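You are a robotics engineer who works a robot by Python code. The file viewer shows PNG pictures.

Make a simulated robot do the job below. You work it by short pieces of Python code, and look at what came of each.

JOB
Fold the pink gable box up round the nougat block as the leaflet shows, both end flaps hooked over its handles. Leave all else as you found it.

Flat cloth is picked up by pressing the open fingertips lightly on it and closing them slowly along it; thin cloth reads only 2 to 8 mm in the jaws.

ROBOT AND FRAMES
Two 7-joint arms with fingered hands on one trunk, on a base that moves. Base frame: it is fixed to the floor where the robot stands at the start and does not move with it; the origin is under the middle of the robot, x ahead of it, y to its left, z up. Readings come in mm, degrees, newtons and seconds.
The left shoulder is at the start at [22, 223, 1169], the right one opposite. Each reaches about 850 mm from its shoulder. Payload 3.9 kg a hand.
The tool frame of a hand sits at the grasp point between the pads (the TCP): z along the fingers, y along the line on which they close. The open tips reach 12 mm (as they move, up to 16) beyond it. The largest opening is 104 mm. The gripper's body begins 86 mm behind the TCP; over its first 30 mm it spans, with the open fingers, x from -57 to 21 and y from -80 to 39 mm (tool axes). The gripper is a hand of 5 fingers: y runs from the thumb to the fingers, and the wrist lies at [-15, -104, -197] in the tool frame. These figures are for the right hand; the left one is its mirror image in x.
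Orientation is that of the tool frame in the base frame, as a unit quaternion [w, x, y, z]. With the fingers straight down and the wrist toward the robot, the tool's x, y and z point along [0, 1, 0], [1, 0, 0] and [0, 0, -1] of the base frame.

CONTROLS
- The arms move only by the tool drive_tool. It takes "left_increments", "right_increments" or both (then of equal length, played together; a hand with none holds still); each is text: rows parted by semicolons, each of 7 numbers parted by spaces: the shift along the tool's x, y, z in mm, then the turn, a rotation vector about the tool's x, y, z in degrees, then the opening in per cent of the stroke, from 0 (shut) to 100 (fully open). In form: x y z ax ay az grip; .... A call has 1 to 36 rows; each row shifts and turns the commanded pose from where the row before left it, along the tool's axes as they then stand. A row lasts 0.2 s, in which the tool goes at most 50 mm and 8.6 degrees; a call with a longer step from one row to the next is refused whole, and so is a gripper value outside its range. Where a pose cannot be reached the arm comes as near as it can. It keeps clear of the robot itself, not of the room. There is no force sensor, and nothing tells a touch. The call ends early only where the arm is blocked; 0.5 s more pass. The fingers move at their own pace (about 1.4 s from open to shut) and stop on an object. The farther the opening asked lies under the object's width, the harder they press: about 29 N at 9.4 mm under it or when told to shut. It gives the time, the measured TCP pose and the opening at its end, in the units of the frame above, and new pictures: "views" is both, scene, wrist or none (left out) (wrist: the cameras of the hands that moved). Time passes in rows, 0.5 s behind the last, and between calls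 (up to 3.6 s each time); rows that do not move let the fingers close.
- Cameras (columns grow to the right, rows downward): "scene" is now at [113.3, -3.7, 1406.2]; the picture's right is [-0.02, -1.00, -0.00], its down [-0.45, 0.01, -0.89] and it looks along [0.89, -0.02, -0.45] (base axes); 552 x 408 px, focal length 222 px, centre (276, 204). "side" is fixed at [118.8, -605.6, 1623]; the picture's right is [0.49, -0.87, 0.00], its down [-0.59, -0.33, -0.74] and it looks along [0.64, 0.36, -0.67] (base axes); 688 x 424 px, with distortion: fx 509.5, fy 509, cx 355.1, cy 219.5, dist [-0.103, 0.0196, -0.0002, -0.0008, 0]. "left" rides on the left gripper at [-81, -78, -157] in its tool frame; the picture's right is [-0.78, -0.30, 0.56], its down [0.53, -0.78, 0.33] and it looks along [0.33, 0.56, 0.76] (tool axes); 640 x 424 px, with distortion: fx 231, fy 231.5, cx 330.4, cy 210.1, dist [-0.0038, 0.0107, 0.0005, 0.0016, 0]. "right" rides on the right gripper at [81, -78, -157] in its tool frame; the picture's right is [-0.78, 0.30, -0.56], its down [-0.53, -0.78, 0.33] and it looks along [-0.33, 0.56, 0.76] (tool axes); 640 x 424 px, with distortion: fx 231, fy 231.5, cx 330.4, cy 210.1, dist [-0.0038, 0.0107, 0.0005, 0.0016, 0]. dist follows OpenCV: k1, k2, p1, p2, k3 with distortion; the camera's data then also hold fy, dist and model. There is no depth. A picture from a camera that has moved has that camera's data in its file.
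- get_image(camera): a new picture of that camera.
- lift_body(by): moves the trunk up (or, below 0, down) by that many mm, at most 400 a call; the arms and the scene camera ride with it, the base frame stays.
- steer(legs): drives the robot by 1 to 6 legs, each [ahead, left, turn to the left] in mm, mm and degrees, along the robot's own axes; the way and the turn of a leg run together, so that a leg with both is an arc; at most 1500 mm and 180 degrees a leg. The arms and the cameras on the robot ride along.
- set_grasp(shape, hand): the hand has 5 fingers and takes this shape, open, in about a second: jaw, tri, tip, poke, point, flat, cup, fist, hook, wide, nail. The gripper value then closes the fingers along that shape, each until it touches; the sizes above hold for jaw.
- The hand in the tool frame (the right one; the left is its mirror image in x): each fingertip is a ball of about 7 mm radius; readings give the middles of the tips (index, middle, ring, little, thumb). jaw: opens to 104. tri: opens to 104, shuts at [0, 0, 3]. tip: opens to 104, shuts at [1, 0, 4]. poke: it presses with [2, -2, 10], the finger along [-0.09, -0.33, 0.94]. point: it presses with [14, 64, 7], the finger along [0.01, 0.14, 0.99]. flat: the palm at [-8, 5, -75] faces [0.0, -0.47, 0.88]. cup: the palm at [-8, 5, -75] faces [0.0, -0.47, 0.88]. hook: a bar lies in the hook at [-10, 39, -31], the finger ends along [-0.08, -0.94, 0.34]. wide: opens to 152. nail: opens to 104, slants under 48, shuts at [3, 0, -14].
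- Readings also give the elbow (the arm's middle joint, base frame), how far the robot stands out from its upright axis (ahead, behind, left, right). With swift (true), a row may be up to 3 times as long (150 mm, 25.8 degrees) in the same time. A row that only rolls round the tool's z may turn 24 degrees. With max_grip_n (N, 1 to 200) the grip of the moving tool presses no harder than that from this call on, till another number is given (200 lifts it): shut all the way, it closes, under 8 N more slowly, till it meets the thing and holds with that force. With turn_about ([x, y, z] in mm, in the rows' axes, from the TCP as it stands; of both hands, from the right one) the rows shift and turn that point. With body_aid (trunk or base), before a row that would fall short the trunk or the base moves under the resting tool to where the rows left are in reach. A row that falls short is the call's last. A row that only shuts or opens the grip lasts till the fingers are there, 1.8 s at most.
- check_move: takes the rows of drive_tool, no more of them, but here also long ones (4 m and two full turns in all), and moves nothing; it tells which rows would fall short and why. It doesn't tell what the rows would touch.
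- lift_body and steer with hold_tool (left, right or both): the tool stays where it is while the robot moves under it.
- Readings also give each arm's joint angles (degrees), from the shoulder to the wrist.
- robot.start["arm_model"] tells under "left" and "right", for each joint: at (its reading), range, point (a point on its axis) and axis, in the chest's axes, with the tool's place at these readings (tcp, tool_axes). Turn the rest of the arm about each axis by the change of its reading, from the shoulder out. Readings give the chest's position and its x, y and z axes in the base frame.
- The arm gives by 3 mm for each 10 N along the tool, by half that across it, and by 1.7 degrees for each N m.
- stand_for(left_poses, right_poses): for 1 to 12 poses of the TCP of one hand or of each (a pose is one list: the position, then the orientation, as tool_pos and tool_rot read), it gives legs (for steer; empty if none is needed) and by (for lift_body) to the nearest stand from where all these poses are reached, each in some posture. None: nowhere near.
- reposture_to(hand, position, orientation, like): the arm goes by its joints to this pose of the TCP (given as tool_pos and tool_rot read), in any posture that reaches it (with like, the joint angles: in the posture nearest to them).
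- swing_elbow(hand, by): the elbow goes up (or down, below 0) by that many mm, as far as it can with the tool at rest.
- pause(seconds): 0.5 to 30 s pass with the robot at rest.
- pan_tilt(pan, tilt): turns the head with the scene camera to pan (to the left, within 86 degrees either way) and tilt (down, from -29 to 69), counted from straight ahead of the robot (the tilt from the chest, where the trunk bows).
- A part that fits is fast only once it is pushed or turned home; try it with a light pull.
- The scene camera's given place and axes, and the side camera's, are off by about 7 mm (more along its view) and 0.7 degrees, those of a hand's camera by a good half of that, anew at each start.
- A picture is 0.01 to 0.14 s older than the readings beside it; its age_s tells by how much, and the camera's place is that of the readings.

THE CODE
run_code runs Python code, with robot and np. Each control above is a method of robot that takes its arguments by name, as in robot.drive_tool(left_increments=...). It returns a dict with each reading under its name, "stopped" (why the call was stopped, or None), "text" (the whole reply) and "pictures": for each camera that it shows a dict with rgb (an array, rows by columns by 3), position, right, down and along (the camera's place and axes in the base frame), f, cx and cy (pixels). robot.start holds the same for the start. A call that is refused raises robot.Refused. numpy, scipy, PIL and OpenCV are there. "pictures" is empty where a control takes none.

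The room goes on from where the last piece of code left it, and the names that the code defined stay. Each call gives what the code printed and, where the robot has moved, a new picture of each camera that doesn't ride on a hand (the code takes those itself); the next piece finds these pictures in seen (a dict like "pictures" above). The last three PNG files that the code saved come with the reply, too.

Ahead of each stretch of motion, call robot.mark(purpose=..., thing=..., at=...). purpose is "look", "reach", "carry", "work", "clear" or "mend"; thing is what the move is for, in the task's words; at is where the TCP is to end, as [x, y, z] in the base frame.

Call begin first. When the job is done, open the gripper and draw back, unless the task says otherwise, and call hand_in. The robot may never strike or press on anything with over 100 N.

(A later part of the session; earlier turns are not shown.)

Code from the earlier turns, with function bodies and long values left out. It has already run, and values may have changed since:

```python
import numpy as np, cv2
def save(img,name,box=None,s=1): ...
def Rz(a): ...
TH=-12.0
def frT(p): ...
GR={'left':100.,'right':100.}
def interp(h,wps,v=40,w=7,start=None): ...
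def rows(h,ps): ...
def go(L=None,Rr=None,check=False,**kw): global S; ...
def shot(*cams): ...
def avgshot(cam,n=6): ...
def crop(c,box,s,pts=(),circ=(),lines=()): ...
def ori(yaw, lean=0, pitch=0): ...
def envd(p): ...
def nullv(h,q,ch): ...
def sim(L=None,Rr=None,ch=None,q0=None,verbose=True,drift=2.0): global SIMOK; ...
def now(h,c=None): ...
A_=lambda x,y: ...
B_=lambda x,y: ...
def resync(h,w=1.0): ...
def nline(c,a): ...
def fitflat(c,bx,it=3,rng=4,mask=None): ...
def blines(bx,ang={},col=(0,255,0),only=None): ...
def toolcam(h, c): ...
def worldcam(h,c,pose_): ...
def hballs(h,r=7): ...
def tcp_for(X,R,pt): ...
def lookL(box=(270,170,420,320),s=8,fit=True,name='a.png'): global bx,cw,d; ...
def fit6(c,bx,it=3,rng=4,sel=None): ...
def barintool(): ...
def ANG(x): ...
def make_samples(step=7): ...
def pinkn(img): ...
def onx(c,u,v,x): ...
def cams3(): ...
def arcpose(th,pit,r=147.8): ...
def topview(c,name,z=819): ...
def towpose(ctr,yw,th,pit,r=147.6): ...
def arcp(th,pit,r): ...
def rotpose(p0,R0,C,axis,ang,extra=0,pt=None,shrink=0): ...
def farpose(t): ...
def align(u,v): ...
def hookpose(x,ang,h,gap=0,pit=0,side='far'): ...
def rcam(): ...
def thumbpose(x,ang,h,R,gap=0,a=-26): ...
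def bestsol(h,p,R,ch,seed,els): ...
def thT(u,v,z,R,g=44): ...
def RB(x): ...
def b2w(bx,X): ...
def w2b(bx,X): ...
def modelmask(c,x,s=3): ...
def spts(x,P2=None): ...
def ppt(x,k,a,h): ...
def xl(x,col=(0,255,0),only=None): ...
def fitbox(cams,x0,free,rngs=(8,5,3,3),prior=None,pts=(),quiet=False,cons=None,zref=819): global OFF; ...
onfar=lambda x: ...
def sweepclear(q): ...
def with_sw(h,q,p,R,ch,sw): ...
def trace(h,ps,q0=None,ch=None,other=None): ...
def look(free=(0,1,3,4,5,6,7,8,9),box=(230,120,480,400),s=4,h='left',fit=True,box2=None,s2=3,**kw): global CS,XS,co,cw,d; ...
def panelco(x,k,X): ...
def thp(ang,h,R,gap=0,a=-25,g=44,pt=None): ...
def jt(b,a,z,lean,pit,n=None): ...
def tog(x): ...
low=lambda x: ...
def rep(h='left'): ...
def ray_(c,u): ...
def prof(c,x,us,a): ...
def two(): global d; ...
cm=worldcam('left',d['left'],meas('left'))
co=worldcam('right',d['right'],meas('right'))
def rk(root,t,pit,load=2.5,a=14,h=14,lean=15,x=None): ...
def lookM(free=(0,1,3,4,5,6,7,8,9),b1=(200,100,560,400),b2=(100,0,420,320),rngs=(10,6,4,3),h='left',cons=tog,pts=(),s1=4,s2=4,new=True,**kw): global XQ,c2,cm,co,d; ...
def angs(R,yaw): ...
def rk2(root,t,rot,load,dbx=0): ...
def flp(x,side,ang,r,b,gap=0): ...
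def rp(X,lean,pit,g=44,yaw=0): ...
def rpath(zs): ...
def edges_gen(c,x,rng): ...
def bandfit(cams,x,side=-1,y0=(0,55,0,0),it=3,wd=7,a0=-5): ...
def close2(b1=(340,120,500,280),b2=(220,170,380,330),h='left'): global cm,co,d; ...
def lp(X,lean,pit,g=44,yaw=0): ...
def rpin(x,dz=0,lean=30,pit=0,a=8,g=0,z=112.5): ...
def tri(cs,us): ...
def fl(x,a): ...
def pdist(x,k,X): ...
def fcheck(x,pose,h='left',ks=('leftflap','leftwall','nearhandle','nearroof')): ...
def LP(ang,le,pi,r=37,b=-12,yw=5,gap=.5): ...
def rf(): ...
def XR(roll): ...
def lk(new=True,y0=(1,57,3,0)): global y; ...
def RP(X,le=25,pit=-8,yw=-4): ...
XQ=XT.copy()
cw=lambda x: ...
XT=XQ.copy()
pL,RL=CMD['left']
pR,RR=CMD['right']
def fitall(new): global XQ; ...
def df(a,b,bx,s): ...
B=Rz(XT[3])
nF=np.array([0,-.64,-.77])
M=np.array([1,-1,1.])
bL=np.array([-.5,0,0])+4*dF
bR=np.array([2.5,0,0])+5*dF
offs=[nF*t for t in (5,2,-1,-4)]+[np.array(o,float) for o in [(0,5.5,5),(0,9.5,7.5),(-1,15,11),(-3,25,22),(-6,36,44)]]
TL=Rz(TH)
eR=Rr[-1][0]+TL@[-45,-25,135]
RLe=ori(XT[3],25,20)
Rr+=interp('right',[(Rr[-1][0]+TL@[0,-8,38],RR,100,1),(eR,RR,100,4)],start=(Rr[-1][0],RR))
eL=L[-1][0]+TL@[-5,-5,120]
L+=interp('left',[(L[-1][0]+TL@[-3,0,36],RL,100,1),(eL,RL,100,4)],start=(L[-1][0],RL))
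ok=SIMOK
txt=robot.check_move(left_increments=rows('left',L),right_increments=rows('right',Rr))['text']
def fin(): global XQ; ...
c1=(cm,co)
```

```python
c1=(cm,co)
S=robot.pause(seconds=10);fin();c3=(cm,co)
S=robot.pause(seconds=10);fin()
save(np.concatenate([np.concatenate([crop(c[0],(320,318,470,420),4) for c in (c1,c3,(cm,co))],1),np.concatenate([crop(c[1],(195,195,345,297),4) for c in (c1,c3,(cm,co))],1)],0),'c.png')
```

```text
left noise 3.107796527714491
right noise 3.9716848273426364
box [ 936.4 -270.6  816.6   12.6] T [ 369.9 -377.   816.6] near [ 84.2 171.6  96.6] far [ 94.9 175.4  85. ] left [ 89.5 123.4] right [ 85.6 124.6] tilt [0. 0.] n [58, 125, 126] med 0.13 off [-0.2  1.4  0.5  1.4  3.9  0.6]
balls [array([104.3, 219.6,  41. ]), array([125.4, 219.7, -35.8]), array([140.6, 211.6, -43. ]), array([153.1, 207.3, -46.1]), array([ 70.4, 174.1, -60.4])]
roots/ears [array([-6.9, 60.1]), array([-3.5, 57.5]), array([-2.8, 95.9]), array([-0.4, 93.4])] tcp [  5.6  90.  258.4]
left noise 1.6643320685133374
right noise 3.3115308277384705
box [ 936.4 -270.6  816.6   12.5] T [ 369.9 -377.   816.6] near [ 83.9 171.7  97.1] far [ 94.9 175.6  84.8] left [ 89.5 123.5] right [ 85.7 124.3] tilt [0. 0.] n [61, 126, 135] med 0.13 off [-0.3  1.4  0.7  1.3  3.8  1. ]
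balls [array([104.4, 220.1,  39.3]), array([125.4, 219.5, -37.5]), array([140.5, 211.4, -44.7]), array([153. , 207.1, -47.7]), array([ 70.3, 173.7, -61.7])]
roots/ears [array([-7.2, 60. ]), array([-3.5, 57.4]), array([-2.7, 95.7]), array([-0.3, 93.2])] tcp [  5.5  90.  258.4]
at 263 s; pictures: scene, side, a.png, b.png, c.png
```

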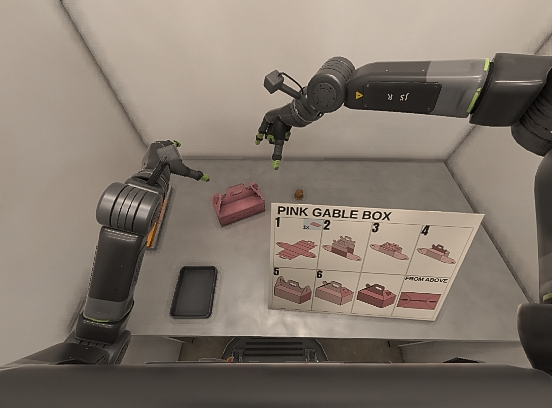

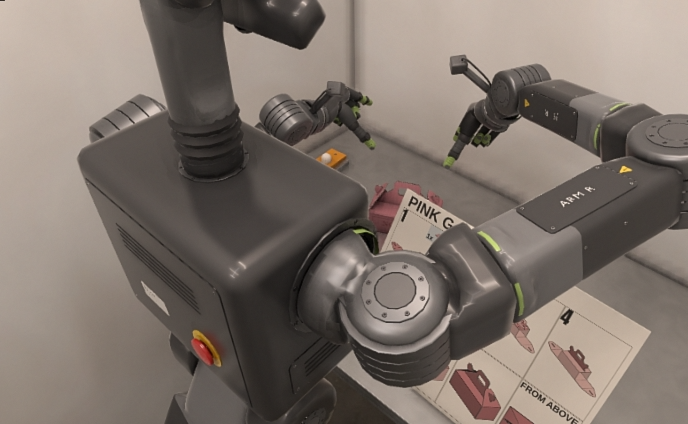

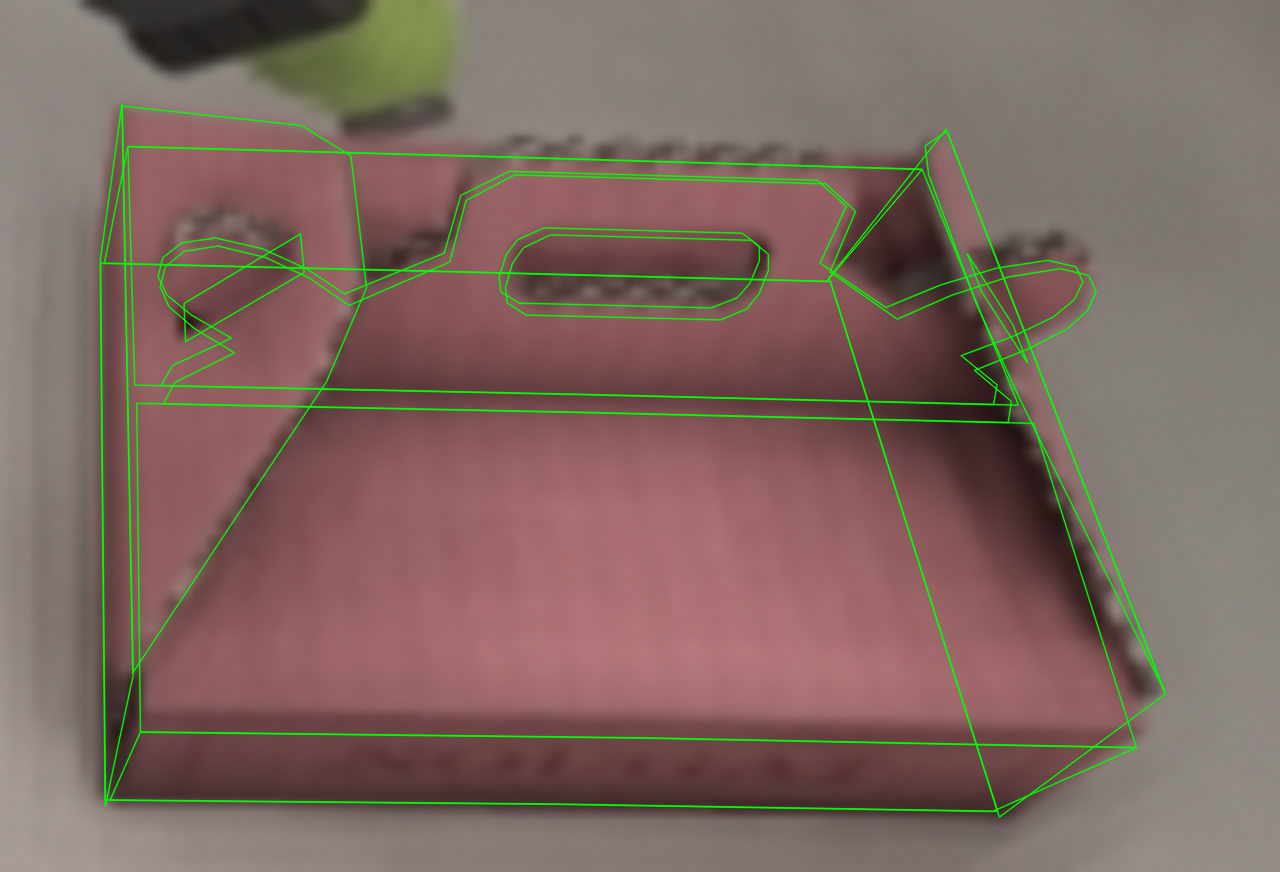

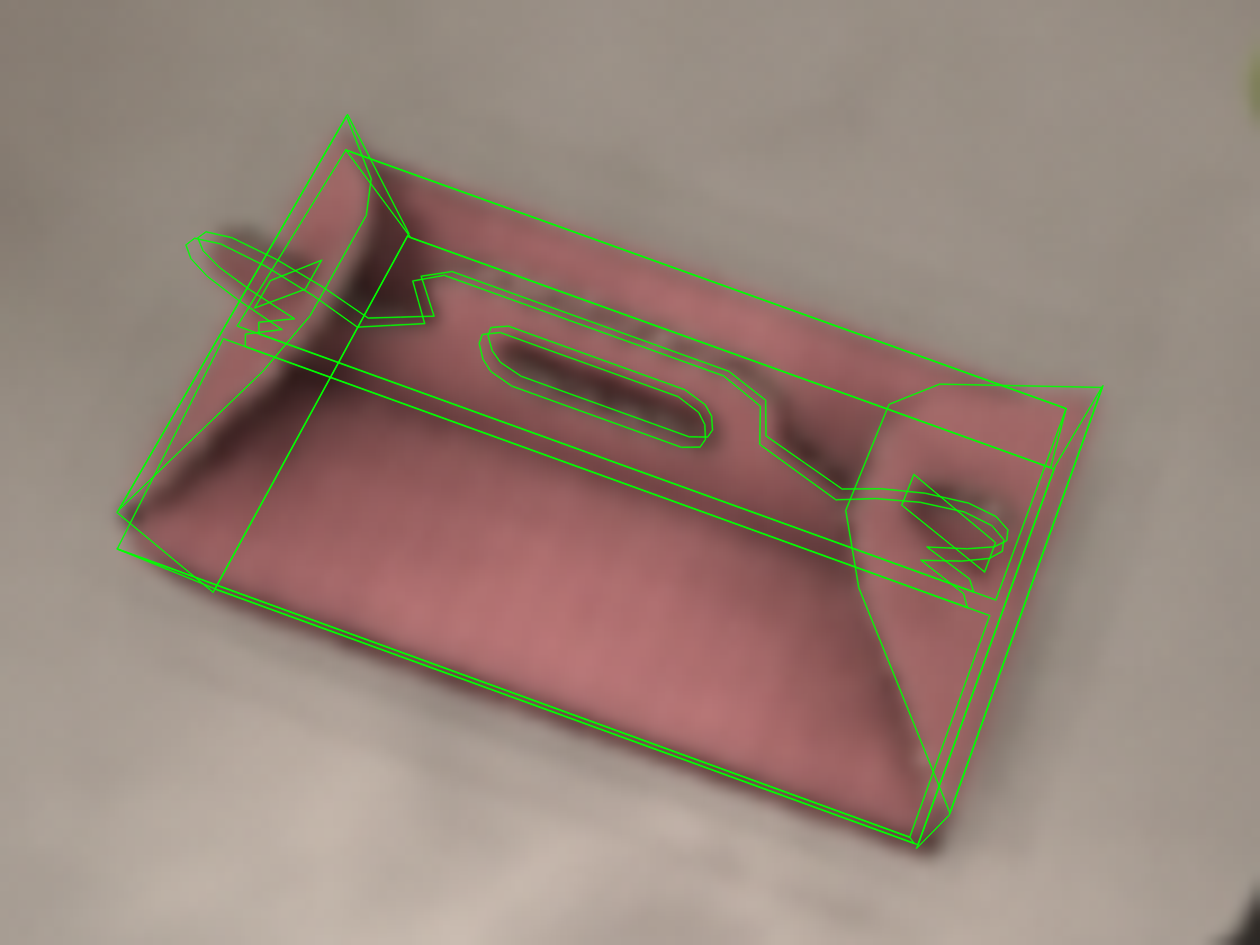

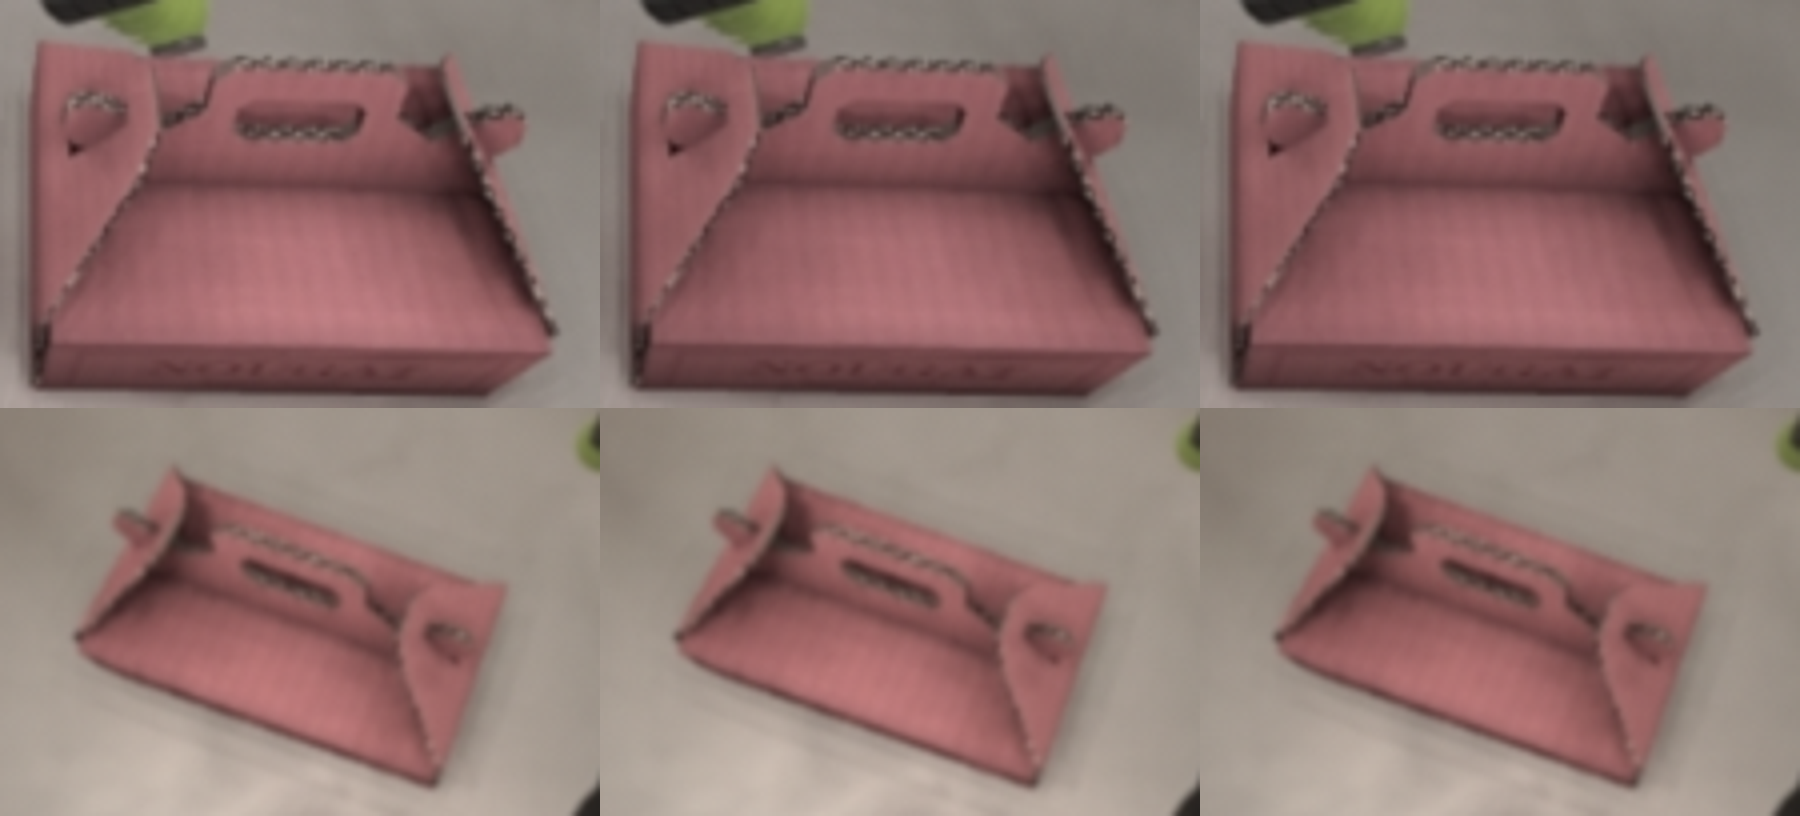

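Request:
hand_in()

```text
Handed in.
```

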